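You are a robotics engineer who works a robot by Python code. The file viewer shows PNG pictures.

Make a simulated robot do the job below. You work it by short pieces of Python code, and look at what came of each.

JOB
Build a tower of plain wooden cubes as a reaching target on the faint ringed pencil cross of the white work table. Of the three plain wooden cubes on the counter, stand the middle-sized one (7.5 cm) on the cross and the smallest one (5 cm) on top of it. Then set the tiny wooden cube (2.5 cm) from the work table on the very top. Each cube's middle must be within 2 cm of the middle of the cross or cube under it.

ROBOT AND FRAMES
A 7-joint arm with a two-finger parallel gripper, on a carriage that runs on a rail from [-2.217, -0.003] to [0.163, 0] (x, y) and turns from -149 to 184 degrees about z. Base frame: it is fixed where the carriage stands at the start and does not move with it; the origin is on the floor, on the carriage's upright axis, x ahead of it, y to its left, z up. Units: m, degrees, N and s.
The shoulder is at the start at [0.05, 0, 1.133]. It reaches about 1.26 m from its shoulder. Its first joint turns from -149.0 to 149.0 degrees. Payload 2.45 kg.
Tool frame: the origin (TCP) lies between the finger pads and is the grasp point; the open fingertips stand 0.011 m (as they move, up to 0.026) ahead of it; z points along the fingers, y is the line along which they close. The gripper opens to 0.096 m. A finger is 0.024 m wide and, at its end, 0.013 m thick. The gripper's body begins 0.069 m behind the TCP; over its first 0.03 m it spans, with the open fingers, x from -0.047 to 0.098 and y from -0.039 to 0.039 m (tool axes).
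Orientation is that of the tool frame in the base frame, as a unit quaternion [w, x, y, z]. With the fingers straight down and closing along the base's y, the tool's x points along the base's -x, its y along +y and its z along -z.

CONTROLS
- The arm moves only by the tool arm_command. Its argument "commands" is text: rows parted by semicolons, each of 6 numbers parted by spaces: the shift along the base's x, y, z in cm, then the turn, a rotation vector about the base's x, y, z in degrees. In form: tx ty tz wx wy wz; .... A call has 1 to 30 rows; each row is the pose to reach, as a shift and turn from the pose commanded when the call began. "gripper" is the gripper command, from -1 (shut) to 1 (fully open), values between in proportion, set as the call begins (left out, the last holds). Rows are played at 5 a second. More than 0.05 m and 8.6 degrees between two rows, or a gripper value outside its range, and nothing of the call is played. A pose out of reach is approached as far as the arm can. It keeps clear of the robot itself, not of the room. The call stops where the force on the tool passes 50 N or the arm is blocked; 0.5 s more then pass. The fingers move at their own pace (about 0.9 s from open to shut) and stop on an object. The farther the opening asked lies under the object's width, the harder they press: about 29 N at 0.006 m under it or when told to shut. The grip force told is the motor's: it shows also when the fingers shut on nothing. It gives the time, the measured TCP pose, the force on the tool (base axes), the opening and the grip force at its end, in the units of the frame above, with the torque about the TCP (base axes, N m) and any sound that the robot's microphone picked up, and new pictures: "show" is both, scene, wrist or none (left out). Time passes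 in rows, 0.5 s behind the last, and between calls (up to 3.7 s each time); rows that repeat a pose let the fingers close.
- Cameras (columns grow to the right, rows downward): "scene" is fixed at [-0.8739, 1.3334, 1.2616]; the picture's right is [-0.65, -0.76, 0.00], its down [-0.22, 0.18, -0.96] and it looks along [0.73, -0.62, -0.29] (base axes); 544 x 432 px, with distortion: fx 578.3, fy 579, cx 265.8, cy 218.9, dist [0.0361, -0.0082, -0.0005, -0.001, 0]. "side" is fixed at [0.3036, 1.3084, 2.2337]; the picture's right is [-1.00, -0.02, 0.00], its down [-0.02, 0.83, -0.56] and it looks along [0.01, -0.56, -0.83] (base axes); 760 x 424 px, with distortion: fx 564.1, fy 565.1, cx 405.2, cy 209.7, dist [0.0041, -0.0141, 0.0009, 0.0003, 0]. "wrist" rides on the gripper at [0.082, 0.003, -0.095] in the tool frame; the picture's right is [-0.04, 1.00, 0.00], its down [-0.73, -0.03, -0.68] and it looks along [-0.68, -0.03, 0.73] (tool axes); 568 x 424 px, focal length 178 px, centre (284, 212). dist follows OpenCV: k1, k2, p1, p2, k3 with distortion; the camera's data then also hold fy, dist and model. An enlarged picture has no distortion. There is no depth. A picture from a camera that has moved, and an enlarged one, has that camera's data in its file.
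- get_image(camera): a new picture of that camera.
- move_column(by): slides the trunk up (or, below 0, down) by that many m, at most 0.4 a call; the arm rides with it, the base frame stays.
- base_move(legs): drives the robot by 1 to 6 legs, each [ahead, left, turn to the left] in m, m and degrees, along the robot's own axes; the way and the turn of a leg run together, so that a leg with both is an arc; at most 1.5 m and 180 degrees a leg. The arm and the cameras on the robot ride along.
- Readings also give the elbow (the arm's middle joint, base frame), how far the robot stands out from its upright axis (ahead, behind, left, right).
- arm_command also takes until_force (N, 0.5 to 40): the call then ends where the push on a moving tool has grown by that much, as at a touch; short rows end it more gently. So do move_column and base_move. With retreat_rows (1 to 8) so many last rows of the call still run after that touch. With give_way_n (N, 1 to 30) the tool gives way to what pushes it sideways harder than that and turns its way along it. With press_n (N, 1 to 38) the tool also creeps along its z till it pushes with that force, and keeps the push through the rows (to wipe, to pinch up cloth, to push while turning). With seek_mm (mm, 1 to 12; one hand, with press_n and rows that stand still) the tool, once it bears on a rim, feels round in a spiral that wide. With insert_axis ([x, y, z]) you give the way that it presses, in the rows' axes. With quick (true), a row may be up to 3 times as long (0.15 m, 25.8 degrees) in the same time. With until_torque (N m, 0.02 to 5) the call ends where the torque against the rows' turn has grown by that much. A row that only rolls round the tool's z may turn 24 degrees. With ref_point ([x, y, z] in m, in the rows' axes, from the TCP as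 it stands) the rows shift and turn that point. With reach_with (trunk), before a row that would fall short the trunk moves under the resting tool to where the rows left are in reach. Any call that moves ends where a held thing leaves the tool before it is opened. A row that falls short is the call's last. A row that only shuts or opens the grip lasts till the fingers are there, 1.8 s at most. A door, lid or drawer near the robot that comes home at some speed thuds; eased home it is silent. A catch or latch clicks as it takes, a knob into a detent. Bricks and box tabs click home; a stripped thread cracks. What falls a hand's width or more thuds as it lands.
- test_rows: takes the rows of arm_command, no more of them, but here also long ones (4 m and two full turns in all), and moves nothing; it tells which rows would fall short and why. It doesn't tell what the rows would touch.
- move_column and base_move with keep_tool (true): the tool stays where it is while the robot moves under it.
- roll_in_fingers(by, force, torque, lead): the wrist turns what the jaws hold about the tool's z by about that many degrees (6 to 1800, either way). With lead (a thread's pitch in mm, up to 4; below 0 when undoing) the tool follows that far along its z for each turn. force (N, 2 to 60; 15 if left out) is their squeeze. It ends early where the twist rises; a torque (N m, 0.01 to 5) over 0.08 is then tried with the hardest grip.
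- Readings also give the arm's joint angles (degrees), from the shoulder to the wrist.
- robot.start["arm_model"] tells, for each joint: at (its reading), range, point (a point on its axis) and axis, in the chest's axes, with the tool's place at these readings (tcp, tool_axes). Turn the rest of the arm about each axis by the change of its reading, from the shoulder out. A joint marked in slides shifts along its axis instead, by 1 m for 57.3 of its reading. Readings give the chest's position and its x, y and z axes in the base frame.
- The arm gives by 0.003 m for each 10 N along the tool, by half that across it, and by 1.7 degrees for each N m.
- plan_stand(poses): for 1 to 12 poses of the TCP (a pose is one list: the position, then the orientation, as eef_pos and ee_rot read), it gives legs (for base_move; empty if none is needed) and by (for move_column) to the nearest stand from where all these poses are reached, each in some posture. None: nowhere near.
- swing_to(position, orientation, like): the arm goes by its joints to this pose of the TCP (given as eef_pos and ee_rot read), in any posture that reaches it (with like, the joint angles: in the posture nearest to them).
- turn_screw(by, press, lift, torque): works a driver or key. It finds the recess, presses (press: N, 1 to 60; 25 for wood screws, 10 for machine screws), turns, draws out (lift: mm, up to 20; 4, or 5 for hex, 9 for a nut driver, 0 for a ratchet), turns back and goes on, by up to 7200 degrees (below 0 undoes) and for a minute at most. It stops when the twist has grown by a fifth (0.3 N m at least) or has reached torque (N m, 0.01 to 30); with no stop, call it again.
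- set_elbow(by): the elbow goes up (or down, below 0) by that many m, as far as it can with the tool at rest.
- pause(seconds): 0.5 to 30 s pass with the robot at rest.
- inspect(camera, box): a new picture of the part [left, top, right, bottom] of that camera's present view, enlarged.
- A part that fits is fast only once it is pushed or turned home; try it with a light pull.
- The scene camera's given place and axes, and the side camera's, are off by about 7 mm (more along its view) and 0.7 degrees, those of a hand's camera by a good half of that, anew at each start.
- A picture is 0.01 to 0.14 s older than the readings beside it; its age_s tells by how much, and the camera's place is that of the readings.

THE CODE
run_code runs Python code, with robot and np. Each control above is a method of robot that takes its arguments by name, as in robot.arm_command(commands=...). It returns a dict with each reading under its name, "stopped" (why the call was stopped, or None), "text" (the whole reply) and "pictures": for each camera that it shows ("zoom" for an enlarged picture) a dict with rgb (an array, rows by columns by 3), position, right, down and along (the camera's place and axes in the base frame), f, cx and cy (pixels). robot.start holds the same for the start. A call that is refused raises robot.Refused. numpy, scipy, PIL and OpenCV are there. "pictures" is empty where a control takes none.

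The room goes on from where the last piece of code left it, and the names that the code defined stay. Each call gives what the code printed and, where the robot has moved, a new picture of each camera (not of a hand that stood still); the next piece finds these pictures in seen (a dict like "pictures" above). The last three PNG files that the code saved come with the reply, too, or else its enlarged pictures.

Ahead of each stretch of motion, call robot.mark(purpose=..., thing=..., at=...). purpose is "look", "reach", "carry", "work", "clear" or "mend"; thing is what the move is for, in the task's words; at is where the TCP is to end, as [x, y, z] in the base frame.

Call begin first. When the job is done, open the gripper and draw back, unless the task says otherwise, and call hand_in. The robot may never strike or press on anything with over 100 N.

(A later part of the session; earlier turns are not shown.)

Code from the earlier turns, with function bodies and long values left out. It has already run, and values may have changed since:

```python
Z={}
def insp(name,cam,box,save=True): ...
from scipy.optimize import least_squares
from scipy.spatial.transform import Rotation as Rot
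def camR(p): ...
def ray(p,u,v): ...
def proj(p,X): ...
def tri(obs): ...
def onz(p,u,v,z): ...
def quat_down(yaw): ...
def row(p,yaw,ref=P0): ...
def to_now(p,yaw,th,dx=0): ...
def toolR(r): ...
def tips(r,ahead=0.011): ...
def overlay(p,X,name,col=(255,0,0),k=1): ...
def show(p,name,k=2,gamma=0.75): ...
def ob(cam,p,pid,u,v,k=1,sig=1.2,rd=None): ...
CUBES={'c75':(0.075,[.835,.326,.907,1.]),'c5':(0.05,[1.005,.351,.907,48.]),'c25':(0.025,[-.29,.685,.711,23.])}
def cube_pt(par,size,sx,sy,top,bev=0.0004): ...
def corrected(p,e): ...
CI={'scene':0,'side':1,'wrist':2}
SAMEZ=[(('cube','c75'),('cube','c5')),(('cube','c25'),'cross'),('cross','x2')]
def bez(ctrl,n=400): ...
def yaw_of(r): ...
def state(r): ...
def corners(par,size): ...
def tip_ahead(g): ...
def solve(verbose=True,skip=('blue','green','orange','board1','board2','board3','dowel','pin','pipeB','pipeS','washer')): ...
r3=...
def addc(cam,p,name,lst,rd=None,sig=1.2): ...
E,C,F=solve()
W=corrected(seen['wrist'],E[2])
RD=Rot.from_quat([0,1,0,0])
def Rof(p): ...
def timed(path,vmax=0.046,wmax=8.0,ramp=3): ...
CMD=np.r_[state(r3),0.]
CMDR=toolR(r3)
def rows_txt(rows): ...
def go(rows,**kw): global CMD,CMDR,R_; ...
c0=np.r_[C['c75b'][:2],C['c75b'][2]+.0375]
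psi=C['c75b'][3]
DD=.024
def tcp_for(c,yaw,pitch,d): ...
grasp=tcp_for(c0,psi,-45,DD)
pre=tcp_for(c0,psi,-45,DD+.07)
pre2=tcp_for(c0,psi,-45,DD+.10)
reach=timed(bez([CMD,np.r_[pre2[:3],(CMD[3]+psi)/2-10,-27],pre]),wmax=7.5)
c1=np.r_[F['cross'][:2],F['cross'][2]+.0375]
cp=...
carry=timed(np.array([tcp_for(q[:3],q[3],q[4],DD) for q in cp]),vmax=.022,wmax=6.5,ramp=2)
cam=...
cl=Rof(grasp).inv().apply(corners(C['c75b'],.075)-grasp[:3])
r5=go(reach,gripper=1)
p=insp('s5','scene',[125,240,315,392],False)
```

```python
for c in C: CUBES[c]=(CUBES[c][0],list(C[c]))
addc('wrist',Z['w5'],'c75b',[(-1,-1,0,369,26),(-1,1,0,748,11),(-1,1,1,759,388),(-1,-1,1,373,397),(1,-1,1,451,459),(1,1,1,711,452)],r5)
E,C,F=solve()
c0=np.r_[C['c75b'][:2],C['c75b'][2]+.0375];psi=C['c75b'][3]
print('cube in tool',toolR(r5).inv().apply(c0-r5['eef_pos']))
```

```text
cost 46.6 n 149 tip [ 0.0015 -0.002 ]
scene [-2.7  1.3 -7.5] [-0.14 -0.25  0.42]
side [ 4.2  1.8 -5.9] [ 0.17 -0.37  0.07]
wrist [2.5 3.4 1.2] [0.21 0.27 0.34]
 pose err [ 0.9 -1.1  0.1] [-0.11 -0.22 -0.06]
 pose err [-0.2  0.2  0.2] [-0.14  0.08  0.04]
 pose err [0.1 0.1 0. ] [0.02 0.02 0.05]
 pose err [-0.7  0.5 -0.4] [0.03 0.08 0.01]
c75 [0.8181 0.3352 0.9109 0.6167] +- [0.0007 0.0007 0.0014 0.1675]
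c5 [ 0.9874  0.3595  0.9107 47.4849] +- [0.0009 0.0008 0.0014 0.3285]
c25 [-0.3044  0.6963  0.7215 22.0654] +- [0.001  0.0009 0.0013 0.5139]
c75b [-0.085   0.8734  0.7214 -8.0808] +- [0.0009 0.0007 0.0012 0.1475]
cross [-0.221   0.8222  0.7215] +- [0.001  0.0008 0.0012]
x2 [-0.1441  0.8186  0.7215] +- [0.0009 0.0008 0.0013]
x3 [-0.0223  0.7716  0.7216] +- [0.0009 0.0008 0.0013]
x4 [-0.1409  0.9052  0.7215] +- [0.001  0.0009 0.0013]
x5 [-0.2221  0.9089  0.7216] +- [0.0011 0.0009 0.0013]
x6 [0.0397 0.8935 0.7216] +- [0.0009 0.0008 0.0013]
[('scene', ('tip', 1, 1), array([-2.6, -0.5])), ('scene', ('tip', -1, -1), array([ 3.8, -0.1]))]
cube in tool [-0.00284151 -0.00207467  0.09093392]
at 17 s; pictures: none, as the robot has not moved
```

```python
grasp=tcp_for(c0+[0,-.0007,0.0005],psi,-45,DD)
go(timed(bez([CMD,tcp_for(c0+[0,-.0007,0.0005],psi,-45,DD+.04),grasp]),vmax=.02,ramp=2))
if not R_['stopped'] and np.linalg.norm(R_['force'])<3:
    rg2=go([CMD.copy()],gripper=-1)
    p=insp('w6','wrist',[160,70,400,255],False);show(p,'o1')
    p=insp('s6','scene',[120,290,240,386],False);show(p,'o2')
```

```text
time: 19.1
eef_pos: [-0.103, 0.875, 0.7753]
ee_rot: [0.382, 0.065, 0.921, -0.029]
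force: [0.4, -0.1, -0.9]
moment: [0.0, -0.03, 0.0]
finger_gap: 0.0956
grip_force: 0.0
joint angles: [-69.6, 77.4, 13.5, 13.8, -39.8, -99.2, 117.9]
chest position: [-0.0004, 0.0006, 1.1325]
cmd [ -0.1018   0.8751   0.7764  -8.0808 -45.    ]
time: 20.3
eef_pos: [-0.103, 0.8748, 0.7754]
ee_rot: [0.382, 0.065, 0.921, -0.029]
force: [-0.8, 0.0, 2.4]
mean force: [-0.05, -0.2, 1.16]
moment: [0.01, 0.02, 0.0]
finger_gap: 0.0753
grip_force: 28.8
joint angles: [-69.6, 77.4, 13.5, 13.8, -39.8, -99.2, 117.9]
chest position: [-0.0004, 0.0004, 1.1325]
cmd [ -0.1018   0.8751   0.7764  -8.0808 -45.    ]
w6 {'position': array([-0.2259,  0.897 ,  0.7855]), 'right': array([0.1683, 0.9854, 0.0257]), 'down': array([ 0.0328, -0.0316,  0.999 ]), 'along': array([ 0.9852, -0.1673, -0.0376]), 'f': 408.3, 'cx': 293.2, 'cy': 325.4, 'age_s': 0.119, 'rgb': (424, 568, 3)}
s6 {'position': array([-0.8739,  1.3334,  1.2616]), 'right': array([-0.6458, -0.7635,  0.    ]), 'down': array([-0.2176,  0.1841, -0.9585]), 'along': array([ 0.7318, -0.619 , -0.2851]), 'f': 2629.0, 'cx': 660.5, 'cy': -321.7, 'age_s': 0.105, 'rgb': (435, 544, 3)}
at 20 s; pictures: scene, wrist, side, o1.png, o2.png
```

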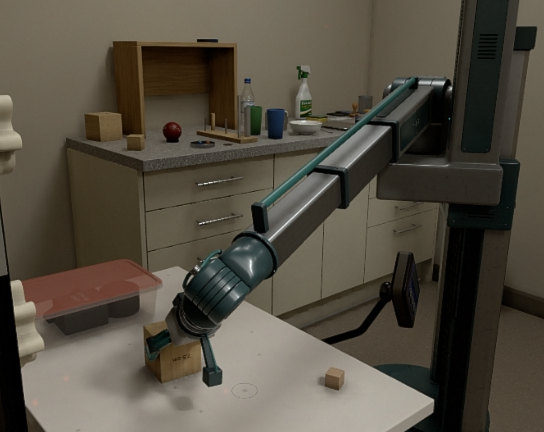

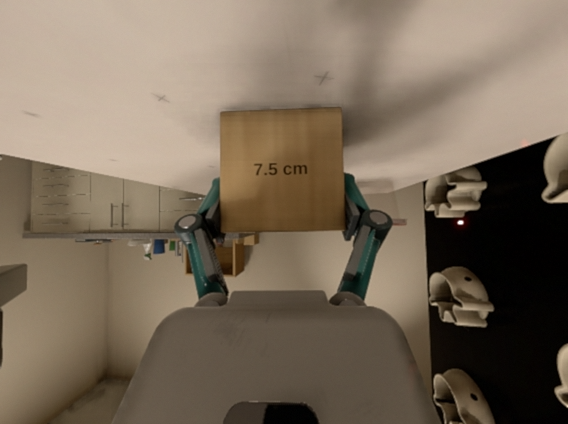

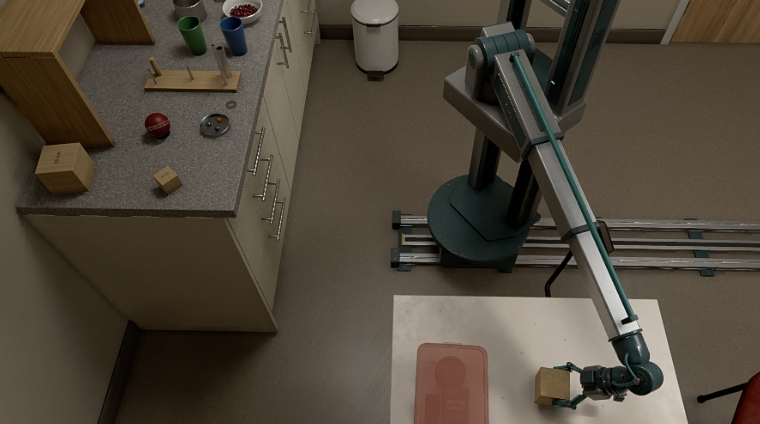

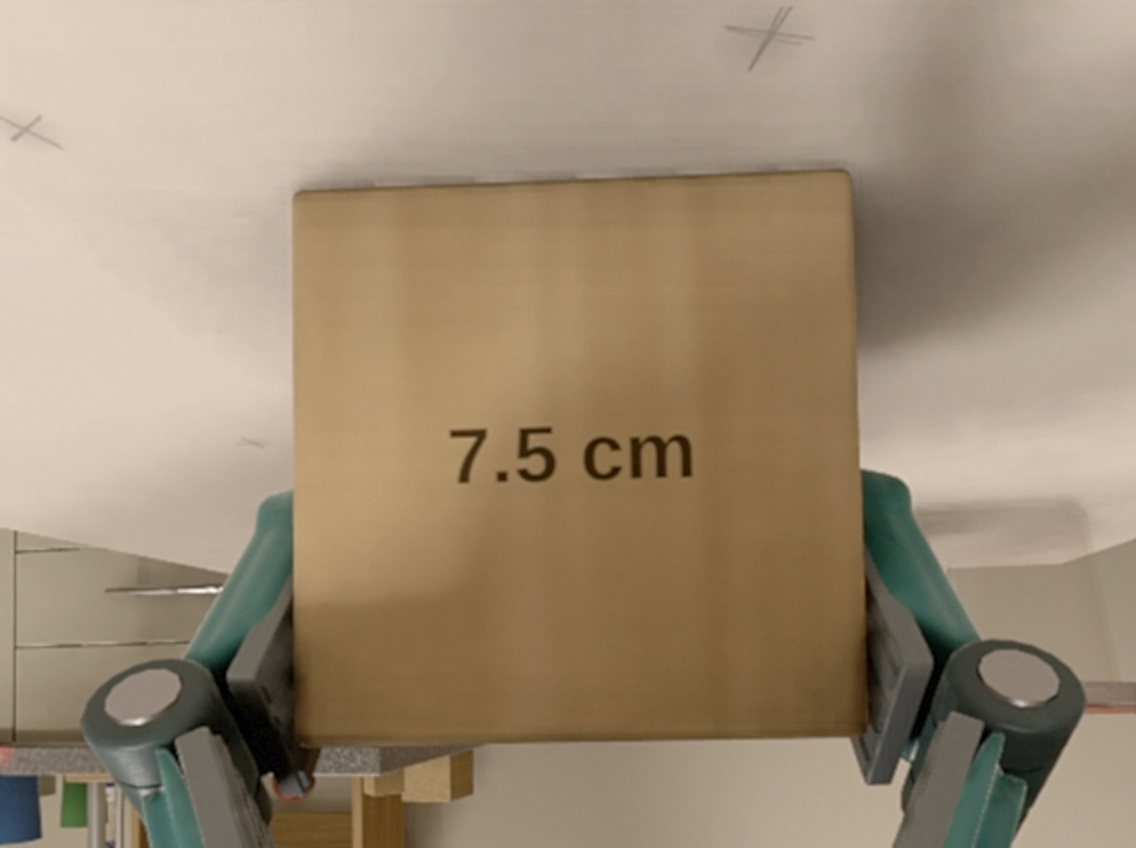

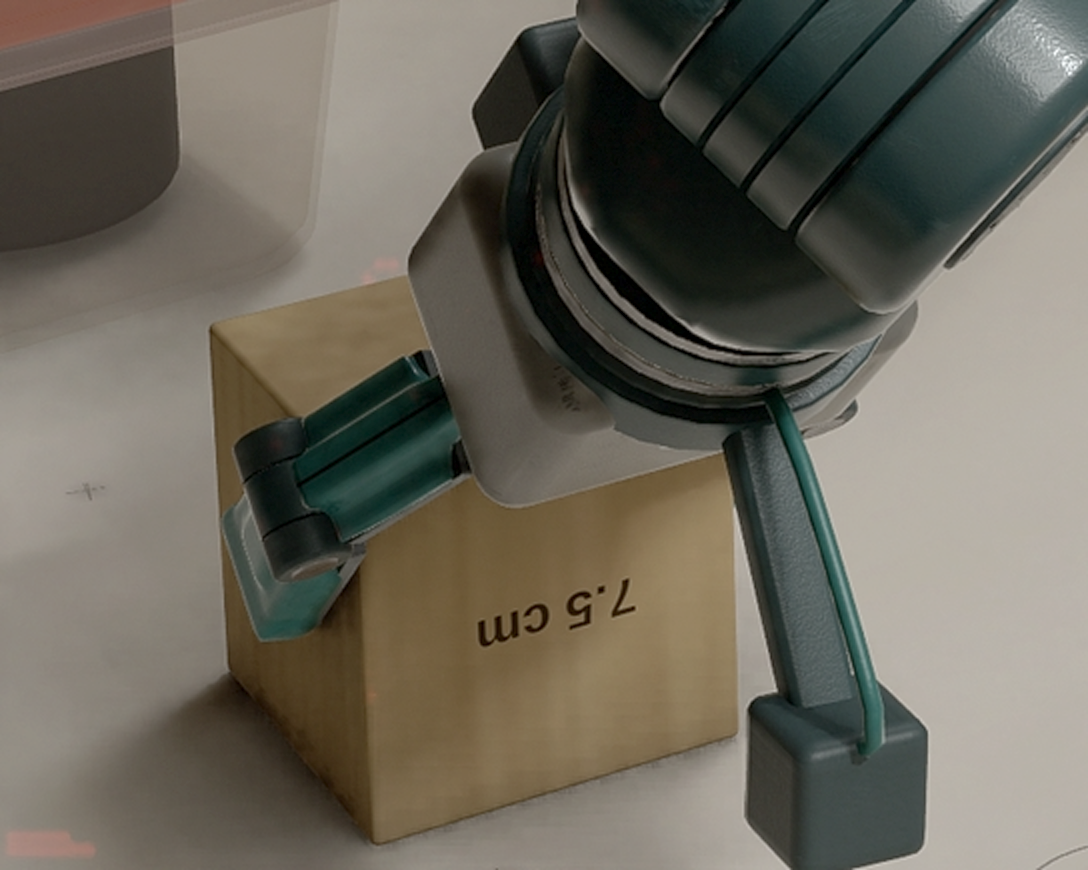

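```python
c1=np.r_[F['cross'][:2],F['cross'][2]+.0375]
cs=CMD[:3]+DD*Rof(CMD).apply([0,0,1])
cp=bez([np.r_[cs,psi,-45],np.r_[cs+[0,0,.05],psi,-45],np.r_[cs+[0,0,.06],psi,-45],np.r_[c1+[0,0,.06],0,45],np.r_[c1+[0,0,.05],0,45],np.r_[c1+[0,0,.011],0,45]])
carry=timed(np.array([tcp_for(q[:3],q[3],q[4],DD) for q in cp]),vmax=.02,wmax=6.5,ramp=2)
robot.mark(purpose='mend',thing='middle-sized wooden cube (7.5 cm)',at=[float(v) for v in tcp_for(c1,0,45,DD)[:3]])
r7=go(carry)
p=insp('w7','wrist',[160,70,400,255],False);show(p,'o1')
X=np.r_[corners([c1[0],c1[1],F['cross'][2]+.011,0],.075),[F['cross']]]
p=insp('s7','scene',[190,322,310,418],False);overlay(corrected(p,E[0]),X,'o2',k=2);print((proj(corrected(p,E[0]),X)*2+.5).round(0).tolist())
p=insp('d7','side',[535,335,660,405],False);overlay(corrected(p,E[1]),X,'o3',k=2);print((proj(corrected(p,E[1]),X)*2+.5).round(0).tolist())
```

```text
time: 24.8
eef_pos: [-0.2035, 0.8214, 0.7857]
ee_rot: [-0.383, 0.0, 0.924, 0.0]
force: [0.1, 0.0, -1.9]
moment: [0.01, -0.01, 0.02]
finger_gap: 0.0753
grip_force: 29.0
joint angles: [-57.3, 76.3, 10.1, 10.5, 46.5, -75.8, 84.5]
chest position: [-0.0005, 0.0008, 1.1325]
cmd [-0.2041  0.8222  0.787   0.     45.    ]
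w7 {'position': array([-0.1946,  0.8257,  0.9121]), 'right': array([ 0.027 ,  0.9993, -0.0261]), 'down': array([ 0.9989, -0.0281, -0.0387]), 'along': array([-0.0395, -0.0251, -0.9989]), 'f': 408.3, 'cx': 293.2, 'cy': 325.4, 'age_s': 0.122, 'rgb': (424, 568, 3)}
s7 {'position': array([-0.8739,  1.3334,  1.2616]), 'right': array([-0.6458, -0.7635,  0.    ]), 'down': array([-0.2176,  0.1841, -0.9585]), 'along': array([ 0.7318, -0.619 , -0.2851]), 'f': 2627.2, 'cx': 343.4, 'cy': -466.1, 'age_s': 0.108, 'rgb': (435, 544, 3)}
[[790.0, 212.0], [458.0, 350.0], [201.0, 184.0], [527.0, 61.0], [784.0, 581.0], [460.0, 735.0], [208.0, 551.0], [527.0, 414.0], [495.0, 621.0]]
d7 {'position': array([0.3036, 1.3084, 2.2337]), 'right': array([-0.9998, -0.02  ,  0.    ]), 'down': array([-0.0166,  0.8303, -0.5571]), 'along': array([ 0.0111, -0.557 , -0.8304]), 'f': 3408.1, 'cx': -780.5, 'cy': -754.6, 'age_s': 0.106, 'rgb': (422, 760, 3)}
[[1008.0, 167.0], [1075.0, 507.0], [723.0, 501.0], [666.0, 161.0], [903.0, 282.0], [965.0, 611.0], [628.0, 605.0], [575.0, 276.0], [752.0, 457.0]]
at 25 s; pictures: scene, wrist, side, o1.png, o2.png, o3.png
```

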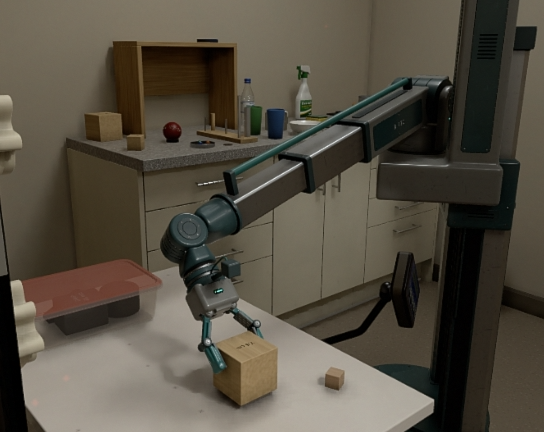

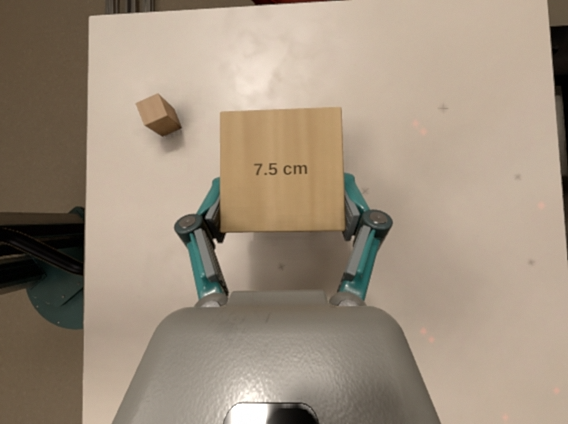

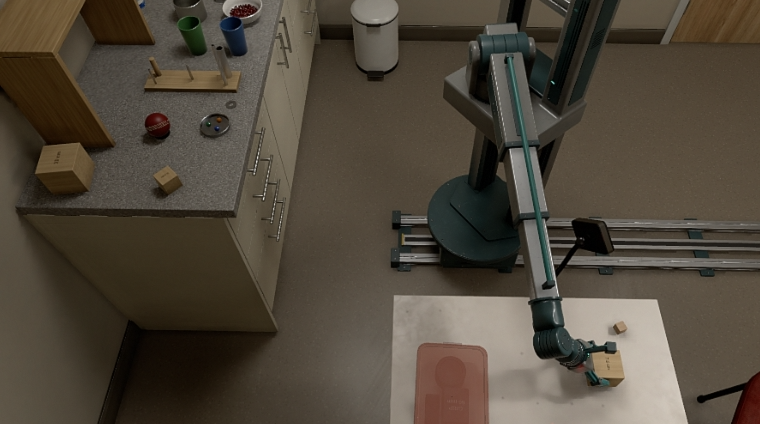

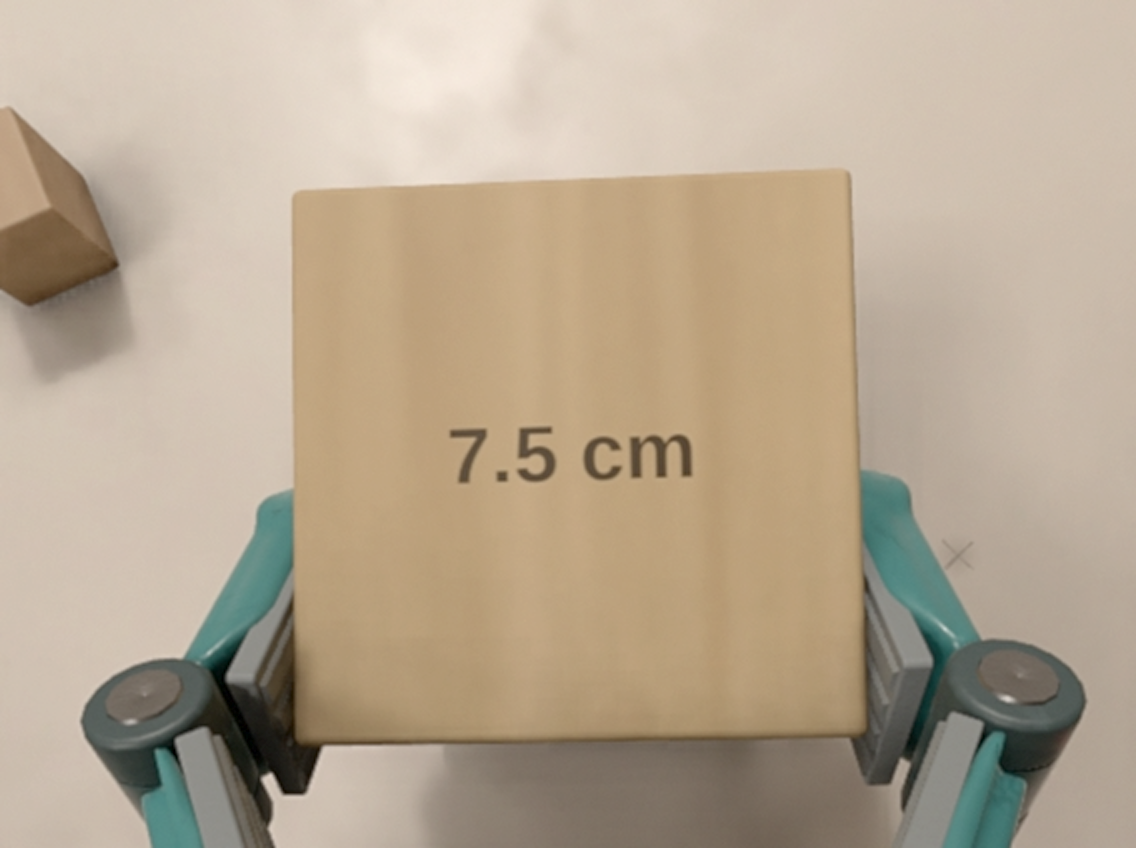

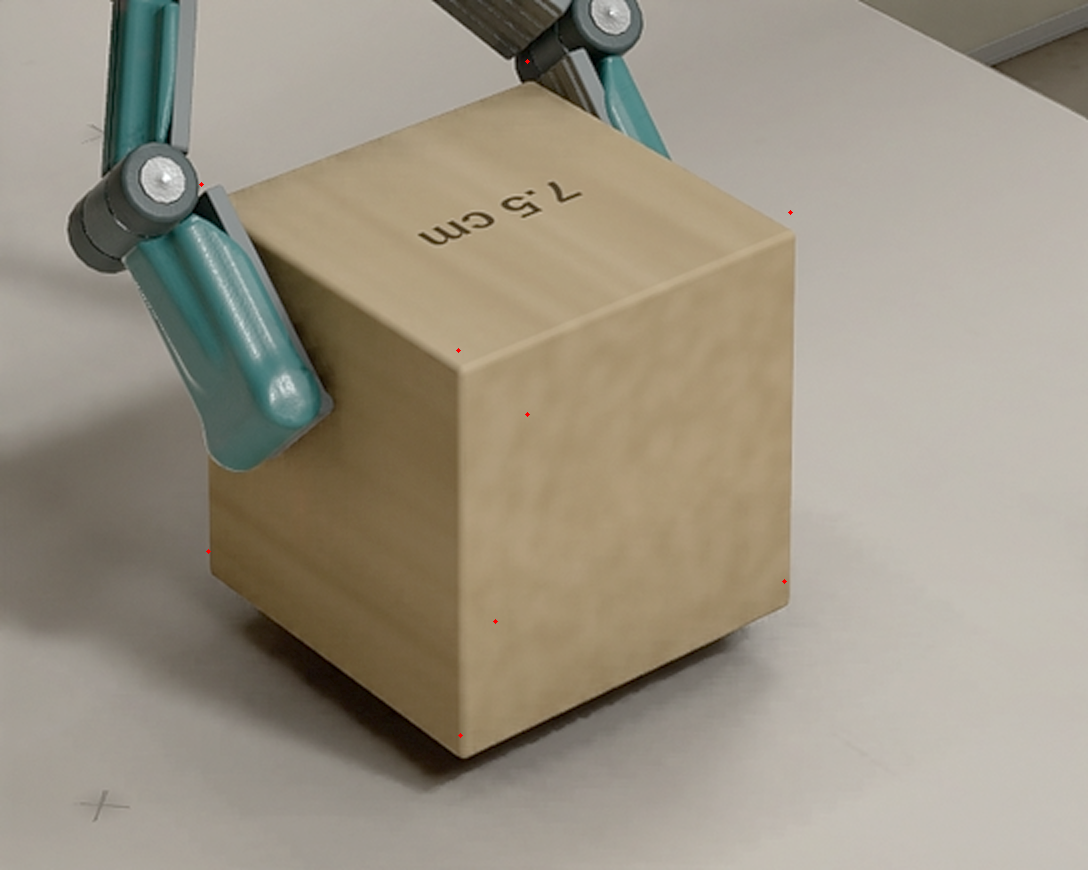

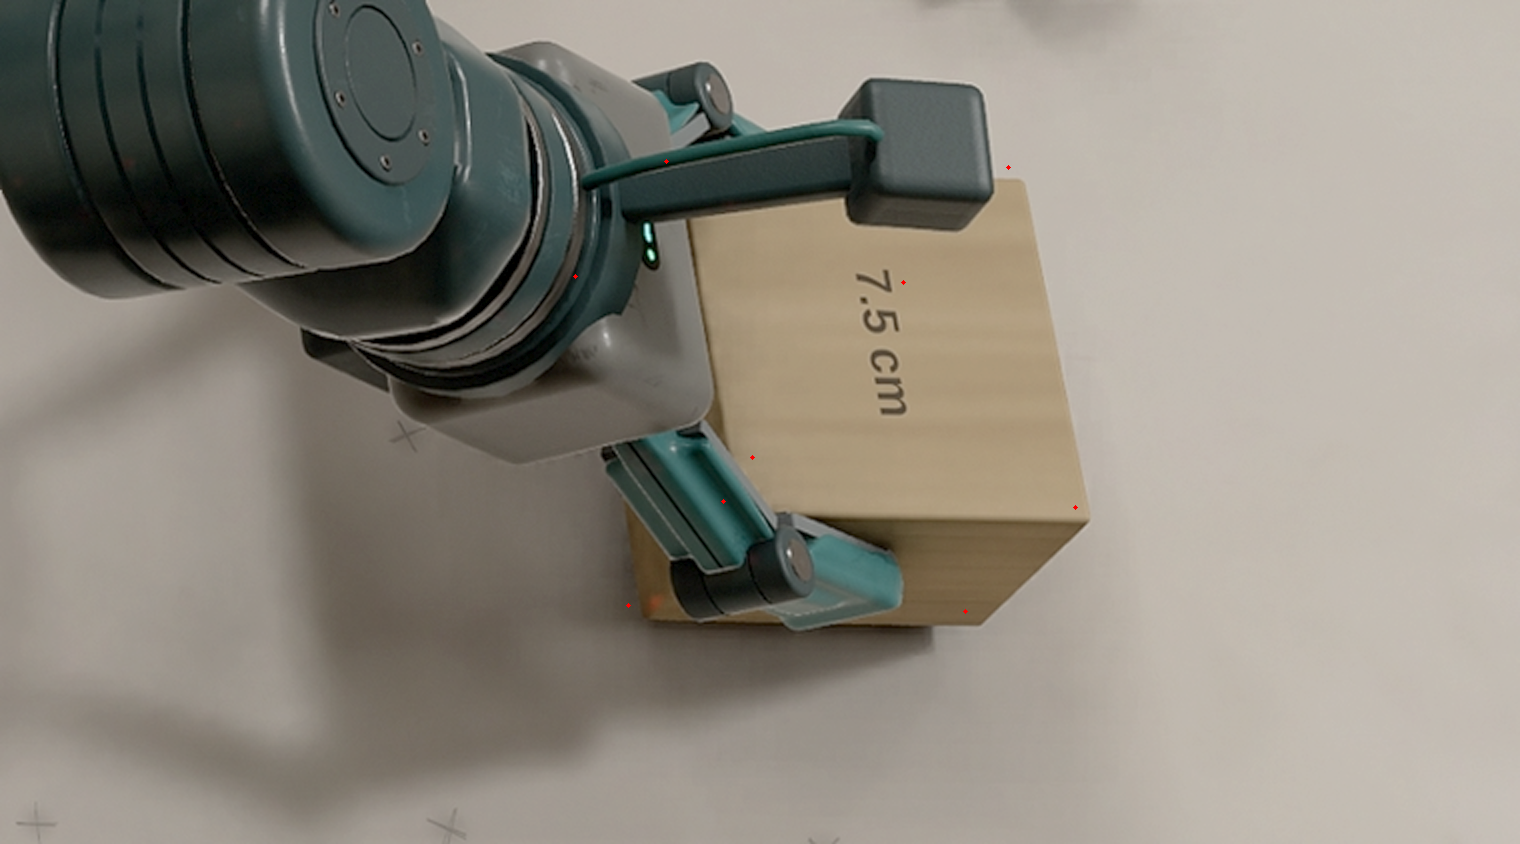

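```python
def fitcube(size,x0,views):
    def res(x):
        o=[]
        for cam,p,lst in views:
            q=corrected(p,E[CI[cam]])
            for sx,sy,t,u,v in lst:o+=list(proj(q,cube_pt(x,size,sx,sy,t))[0]-[(u+.5)/2-.5,(v+.5)/2-.5])
        return o
    r=least_squares(res,x0,x_scale=[.001,.001,.001,1]);print(r.x.round(4),'rms px',np.sqrt(np.mean(r.fun**2)).round(2));return r.x
hv=fitcube(.075,[-.221,.822,.73,0],[('scene',Z['s7'],[(-1,-1,1,795,236),(-1,1,1,462,370),(1,-1,1,529,82),(-1,-1,0,789,603),(-1,1,0,464,759),(1,1,0,211,571)]),
 ('side',Z['d7'],[(-1,-1,1,1024,180),(-1,1,1,1089,521),(-1,1,0,980,625),(1,1,0,645,619)])])
print('offset from cross',(hv[:3]-F['cross']).round(4))
p=insp('w7t','wrist',[110,80,210,155],False);X=corners(C['c25'],.025);overlay(corrected(p,E[2]),X,'o1',k=2);print((proj(corrected(p,E[2]),X)*2+.5).round(0).tolist())
```

```text
[-0.2246  0.8243  0.7307  0.0076] rms px 0.73
offset from cross [-0.0036  0.0021  0.0091]
w7t {'position': array([-0.1946,  0.8257,  0.9121]), 'right': array([ 0.027 ,  0.9993, -0.0261]), 'down': array([ 0.9989, -0.0281, -0.0387]), 'along': array([-0.0395, -0.0251, -0.9989]), 'f': 1007.1, 'cx': 985.0, 'cy': 746.2, 'age_s': 0.122, 'rgb': (424, 568, 3)}
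[[284.0, 204.0], [540.0, 90.0], [643.0, 342.0], [386.0, 456.0], [498.0, 371.0], [723.0, 271.0], [815.0, 492.0], [589.0, 593.0]]
at 25 s; pictures: o1.png
```

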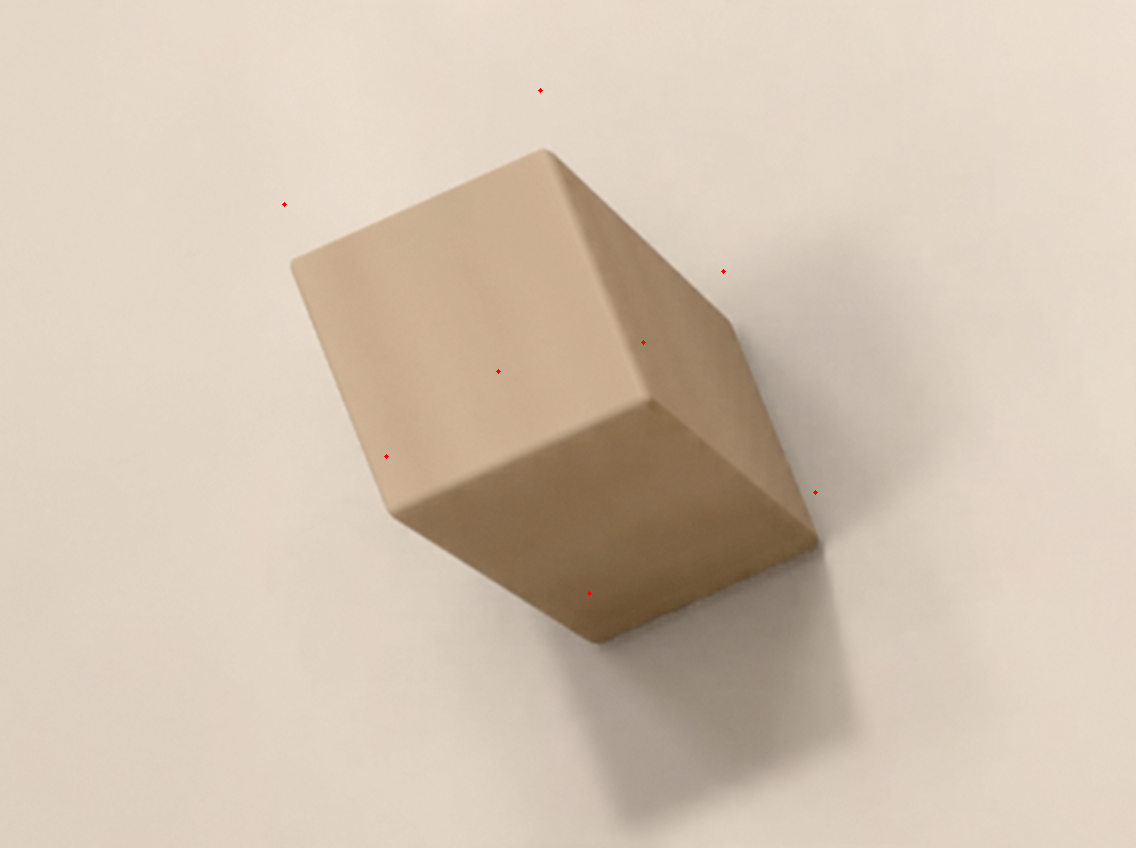

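```python
b=CMD.copy()
rows=[b+[.0024,-.0014,-.003,0,0],b+[.0036,-.0021,-.006,0,0]]+[b+[.0036,-.0021,-z,0,0] for z in(.008,.0095,.011,.012,.013)]
r8=go(rows,until_force=2.5)
p=insp('s8','scene',[190,322,310,418],False)
X=np.r_[corners([c1[0],c1[1],F['cross'][2],0],.075),[F['cross']]];overlay(corrected(p,E[0]),X,'o2',k=2)
```

```text
time: 26.7
eef_pos: [-0.1991, 0.8201, 0.7769]
ee_rot: [-0.383, -0.001, 0.924, -0.001]
force: [0.4, 0.3, -1.1]
moment: [0.01, -0.04, -0.01]
finger_gap: 0.0753
grip_force: 28.6
joint angles: [-57.1, 75.7, 10.1, 10.4, 46.5, -75.6, 84.0]
chest position: [-0.0004, 0.0008, 1.1324]
stopped in row 7: the force on the tool changed by as much as was asked; the commanded pose now lies on the row's line, as far along as the tool got
cmd [-0.1991  0.8201  0.7769  0.     45.    ]
s8 {'position': array([-0.8739,  1.3334,  1.2616]), 'right': array([-0.6458, -0.7635,  0.    ]), 'down': array([-0.2176,  0.1841, -0.9585]), 'along': array([ 0.7318, -0.619 , -0.2851]), 'f': 2627.2, 'cx': 343.4, 'cy': -466.1, 'age_s': 0.119, 'rgb': (435, 544, 3)}
at 27 s; pictures: scene, wrist, side, o2.png
```

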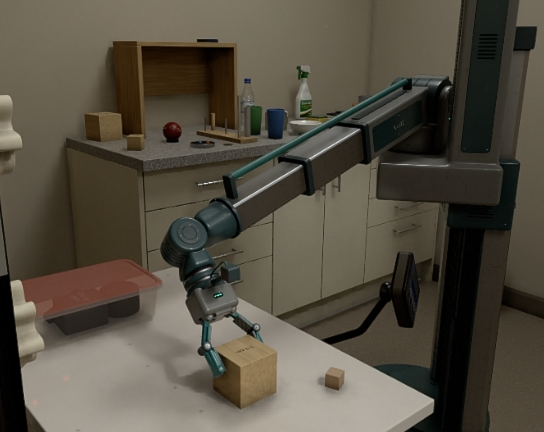

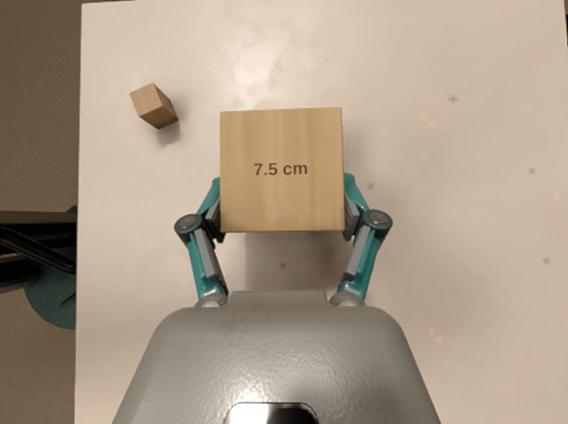

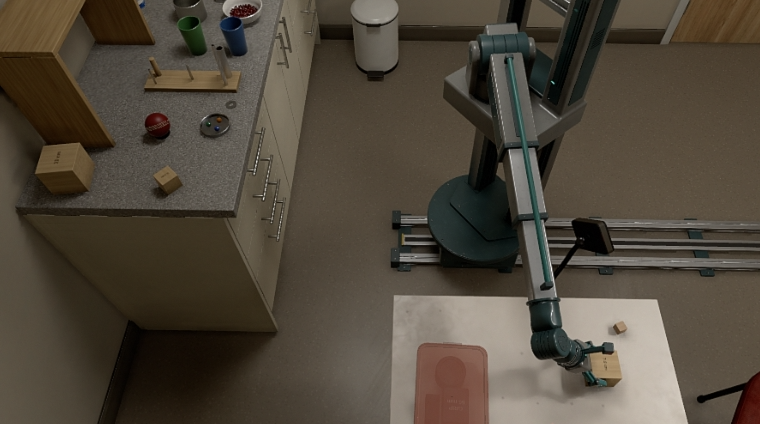

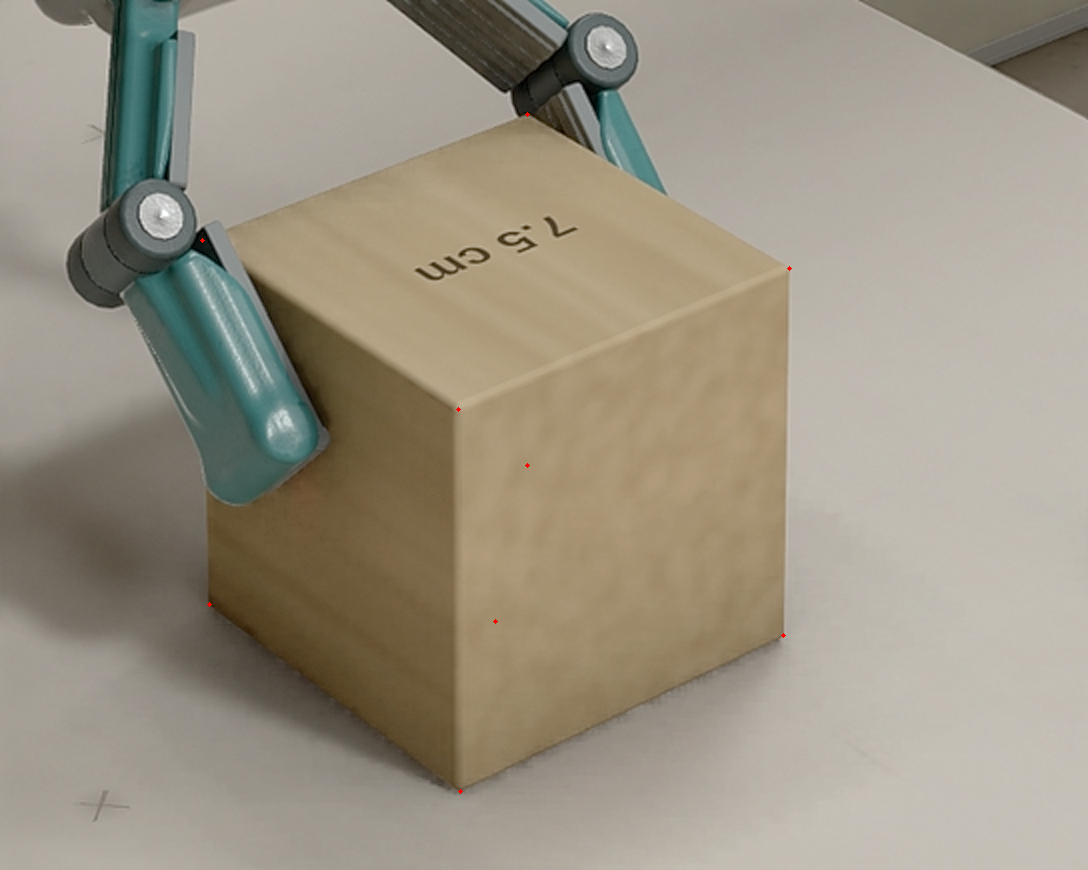

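```python
b=CMD.copy()
end=np.array([-.105,.812,.895,3,37])
clear=timed(bez([b,b+[.035,0,.035,0,0],b+[.06,0,.07,0,0],end]),vmax=.035,ramp=2)
tgt=np.array([C['c5'][0],C['c5'][1],1.005,C['c5'][3],0])
reach=timed(bez([end,[.10,.74,1.06,20,10],[.93,.385,1.11,tgt[3],0],tgt]),vmax=.0485,ramp=2)
print(clear.round(3));print(len(reach));print(reach.round(3))
t=robot.test_rows(commands=rows_txt([clear[-1]]+list(reach[1:])))['text'];print(t)
if 'every row' in t and len(reach)<=30:
    robot.mark(purpose='clear',thing='middle-sized wooden cube (7.5 cm)',at=[float(v) for v in end[:3]])
    o=robot.arm_command(commands='0 0 0 0 0 0',gripper=1);print(o['finger_gap'],o['stopped'])
    go(clear)
    if not R_['stopped']:
        robot.mark(purpose='reach',thing='smallest wooden cube on the counter (5 cm)',at=[float(tgt[0]),float(tgt[1]),.944])
        r9=go(reach,gripper=.6)
        p=insp('w9','wrist',[160,90,400,275],False);X=corners(C['c5'],.05);overlay(corrected(p,E[2]),X,'o1',k=2);print((proj(corrected(p,E[2]),X)*2+.5).round(0).tolist())
```

```text
[[-0.193  0.82   0.783  0.001 44.999]
 [-0.18   0.82   0.798  0.023 44.94 ]
 [-0.159  0.819  0.822  0.222 44.407]
 [-0.139  0.818  0.847  0.78  42.921]
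 [-0.121  0.815  0.873  1.789 40.229]
 [-0.109  0.813  0.889  2.639 37.963]
 [-0.105  0.812  0.895  3.    37.   ]]
28
[[-0.096  0.809  0.902  3.752 35.826]
 [-0.072  0.8    0.918  5.487 33.27 ]
 [-0.032  0.785  0.938  8.031 29.843]
 [ 0.009  0.769  0.956 10.386 26.952]
 [ 0.051  0.752  0.97  12.603 24.439]
 [ 0.093  0.735  0.983 14.714 22.207]
 [ 0.136  0.718  0.995 16.74  20.195]
 [ 0.179  0.7    1.005 18.696 18.362]
 [ 0.222  0.683  1.014 20.593 16.677]
 [ 0.265  0.665  1.022 22.438 15.119]
 [ 0.308  0.647  1.029 24.237 13.67 ]
 [ 0.351  0.629  1.035 25.996 12.317]
 [ 0.395  0.611  1.041 27.718 11.05 ]
 [ 0.438  0.593  1.046 29.405  9.86 ]
 [ 0.482  0.575  1.05  31.061  8.741]
 [ 0.525  0.556  1.053 32.685  7.687]
 [ 0.569  0.538  1.056 34.281  6.693]
 [ 0.612  0.52   1.058 35.847  5.755]
 [ 0.656  0.501  1.06  37.384  4.872]
 [ 0.7    0.483  1.06  38.891  4.04 ]
 [ 0.743  0.464  1.059 40.367  3.259]
 [ 0.787  0.446  1.058 41.807  2.529]
 [ 0.83   0.427  1.055 43.206  1.85 ]
 [ 0.873  0.409  1.049 44.552  1.228]
 [ 0.916  0.39   1.041 45.821  0.672]
 [ 0.958  0.372  1.028 46.94   0.21 ]
 [ 0.981  0.362  1.013 47.424  0.023]
 [ 0.987  0.359  1.005 47.485  0.   ]]
every row is in reach
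0.0956 None
time: 29.6
eef_pos: [-0.1058, 0.811, 0.8944]
ee_rot: [-0.318, -0.026, 0.948, -0.008]
force: [0.8, 0.1, 0.4]
moment: [-0.03, 0.02, 0.01]
finger_gap: 0.0956
grip_force: 0.1
joint angles: [-51.9, 85.2, 9.3, 9.6, 37.0, -87.3, 85.5]
chest position: [-0.0004, 0.0006, 1.1325]
cmd [-0.105  0.812  0.895  3.    37.   ]
time: 35.7
eef_pos: [0.9862, 0.3584, 1.0054]
ee_rot: [0.0, -0.402, 0.915, 0.001]
force: [0.4, 0.6, 0.1]
moment: [-0.01, 0.0, -0.02]
finger_gap: 0.0764
grip_force: 0.0
joint angles: [20.1, 95.0, 15.5, 15.8, 0.1, -95.2, -28.4]
chest position: [-0.0004, 0.0007, 1.1325]
cmd [ 0.9874  0.3595  1.005  47.4849  0.    ]
w9 {'position': array([0.927 , 0.2995, 1.1002]), 'right': array([-0.7096,  0.7046,  0.0019]), 'down': array([0.5181, 0.52  , 0.6791]), 'along': array([ 0.4775,  0.4828, -0.7341]), 'f': 408.3, 'cx': 293.2, 'cy': 279.6, 'age_s': 0.106, 'rgb': (424, 568, 3)}
[[427.0, 252.0], [709.0, 242.0], [695.0, 470.0], [466.0, 477.0], [461.0, 161.0], [686.0, 152.0], [677.0, 356.0], [488.0, 362.0]]
at 36 s; pictures: scene, wrist, side, o1.png
```

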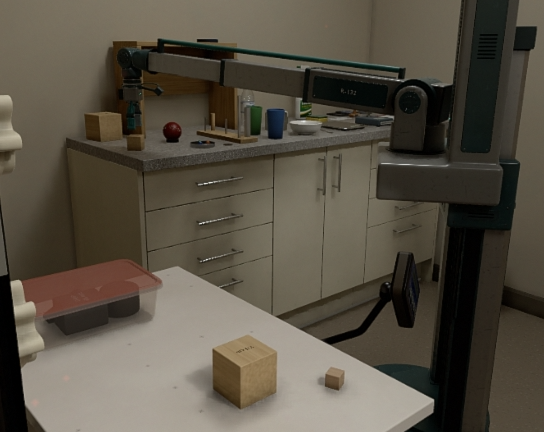

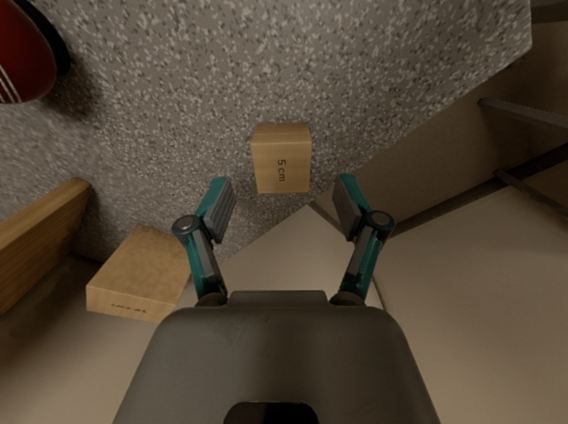

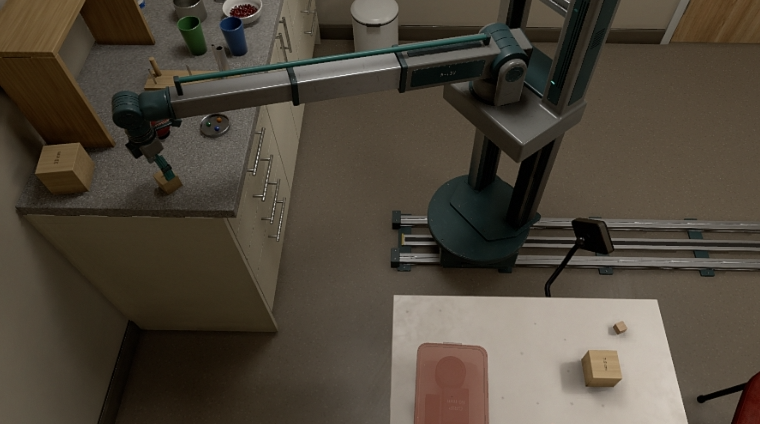

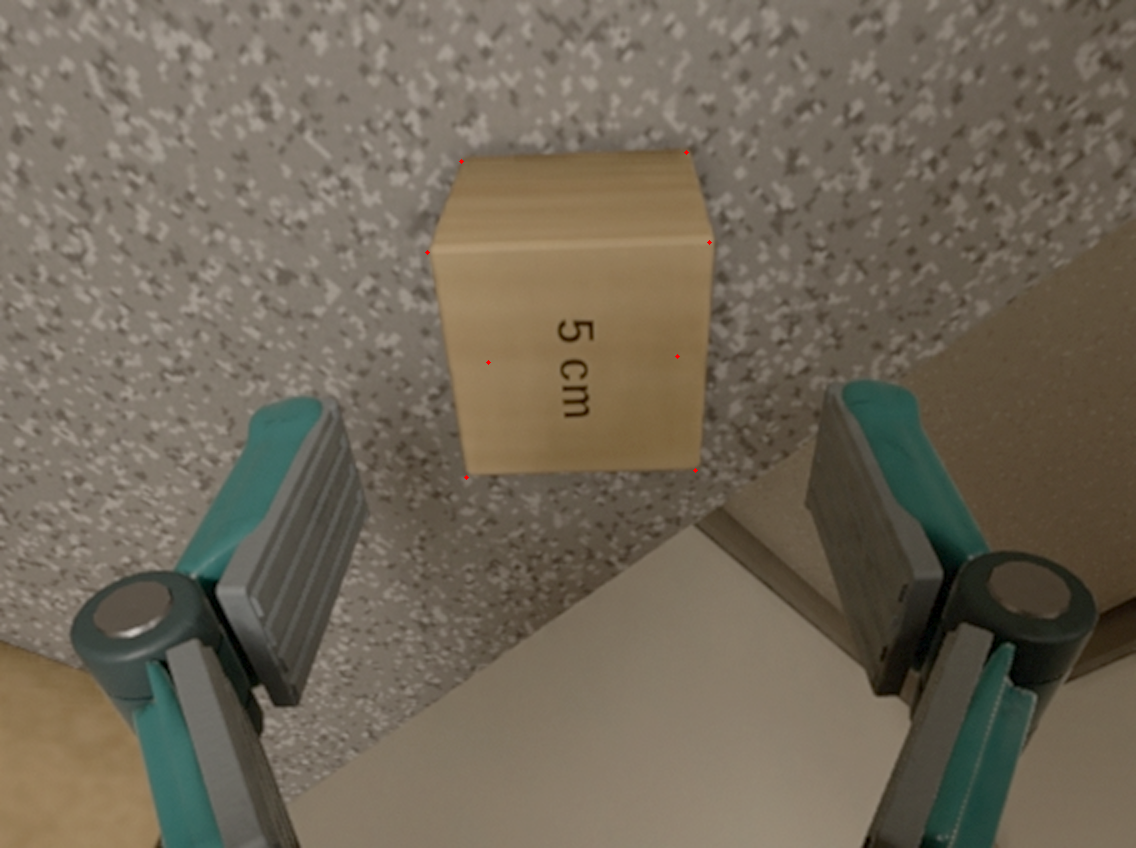

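```python
tgt=CMD.copy();tgt[:3]=[.9870,.3598,.9445]
go(timed(bez([CMD,tgt]),vmax=.022,ramp=2))
if not R_['stopped'] and np.linalg.norm(R_['force'])<3:
    rg3=go([CMD.copy()],gripper=-1)
    p=insp('w10','wrist',[160,90,400,275],False);show(p,'o1')
    X=corners([c1[0],c1[1],F['cross'][2],0],.075)
    p=insp('s10','scene',[190,322,310,418],False);overlay(corrected(p,E[0]),X,'o2',k=2)
    p=insp('d10','side',[535,335,660,405],False);overlay(corrected(p,E[1]),X,'o3',k=2)
```

```text
time: 37.6
eef_pos: [0.9865, 0.3606, 0.945]
ee_rot: [0.0, -0.402, 0.915, 0.001]
force: [-0.4, 0.7, 0.6]
moment: [-0.03, 0.0, -0.01]
finger_gap: 0.0764
grip_force: 0.0
joint angles: [19.9, 91.6, 15.5, 15.7, 0.0, -91.7, -28.3]
chest position: [-0.0004, 0.0006, 1.1325]
cmd [ 0.987   0.3598  0.9445 47.4849  0.    ]
time: 38.7
eef_pos: [0.9864, 0.3602, 0.9448]
ee_rot: [0.0, -0.402, 0.915, 0.0]
force: [0.1, -0.2, 0.9]
mean force: [0.14, 0.28, 0.21]
moment: [0.0, -0.02, 0.03]
finger_gap: 0.0503
grip_force: 29.3
joint angles: [20.0, 91.6, 15.5, 15.7, 0.0, -91.7, -28.3]
chest position: [-0.0004, 0.0006, 1.1325]
cmd [ 0.987   0.3598  0.9445 47.4849  0.    ]
w10 {'position': array([0.928 , 0.302 , 1.0398]), 'right': array([-0.7084,  0.7058, -0.0001]), 'down': array([0.5187, 0.5207, 0.6782]), 'along': array([ 0.4787,  0.4803, -0.735 ]), 'f': 408.3, 'cx': 293.2, 'cy': 279.6, 'age_s': 0.13, 'rgb': (424, 568, 3)}
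s10 {'position': array([-0.8739,  1.3334,  1.2616]), 'right': array([-0.6458, -0.7635,  0.    ]), 'down': array([-0.2176,  0.1841, -0.9585]), 'along': array([ 0.7318, -0.619 , -0.2851]), 'f': 2627.2, 'cx': 343.4, 'cy': -466.1, 'age_s': 0.116, 'rgb': (435, 544, 3)}
d10 {'position': array([0.3036, 1.3084, 2.2337]), 'right': array([-0.9998, -0.02  ,  0.    ]), 'down': array([-0.0166,  0.8303, -0.5571]), 'along': array([ 0.0111, -0.557 , -0.8304]), 'f': 3408.1, 'cx': -780.5, 'cy': -754.6, 'age_s': 0.114, 'rgb': (422, 760, 3)}
at 39 s; pictures: scene, wrist, side, o1.png, o2.png, o3.png
```

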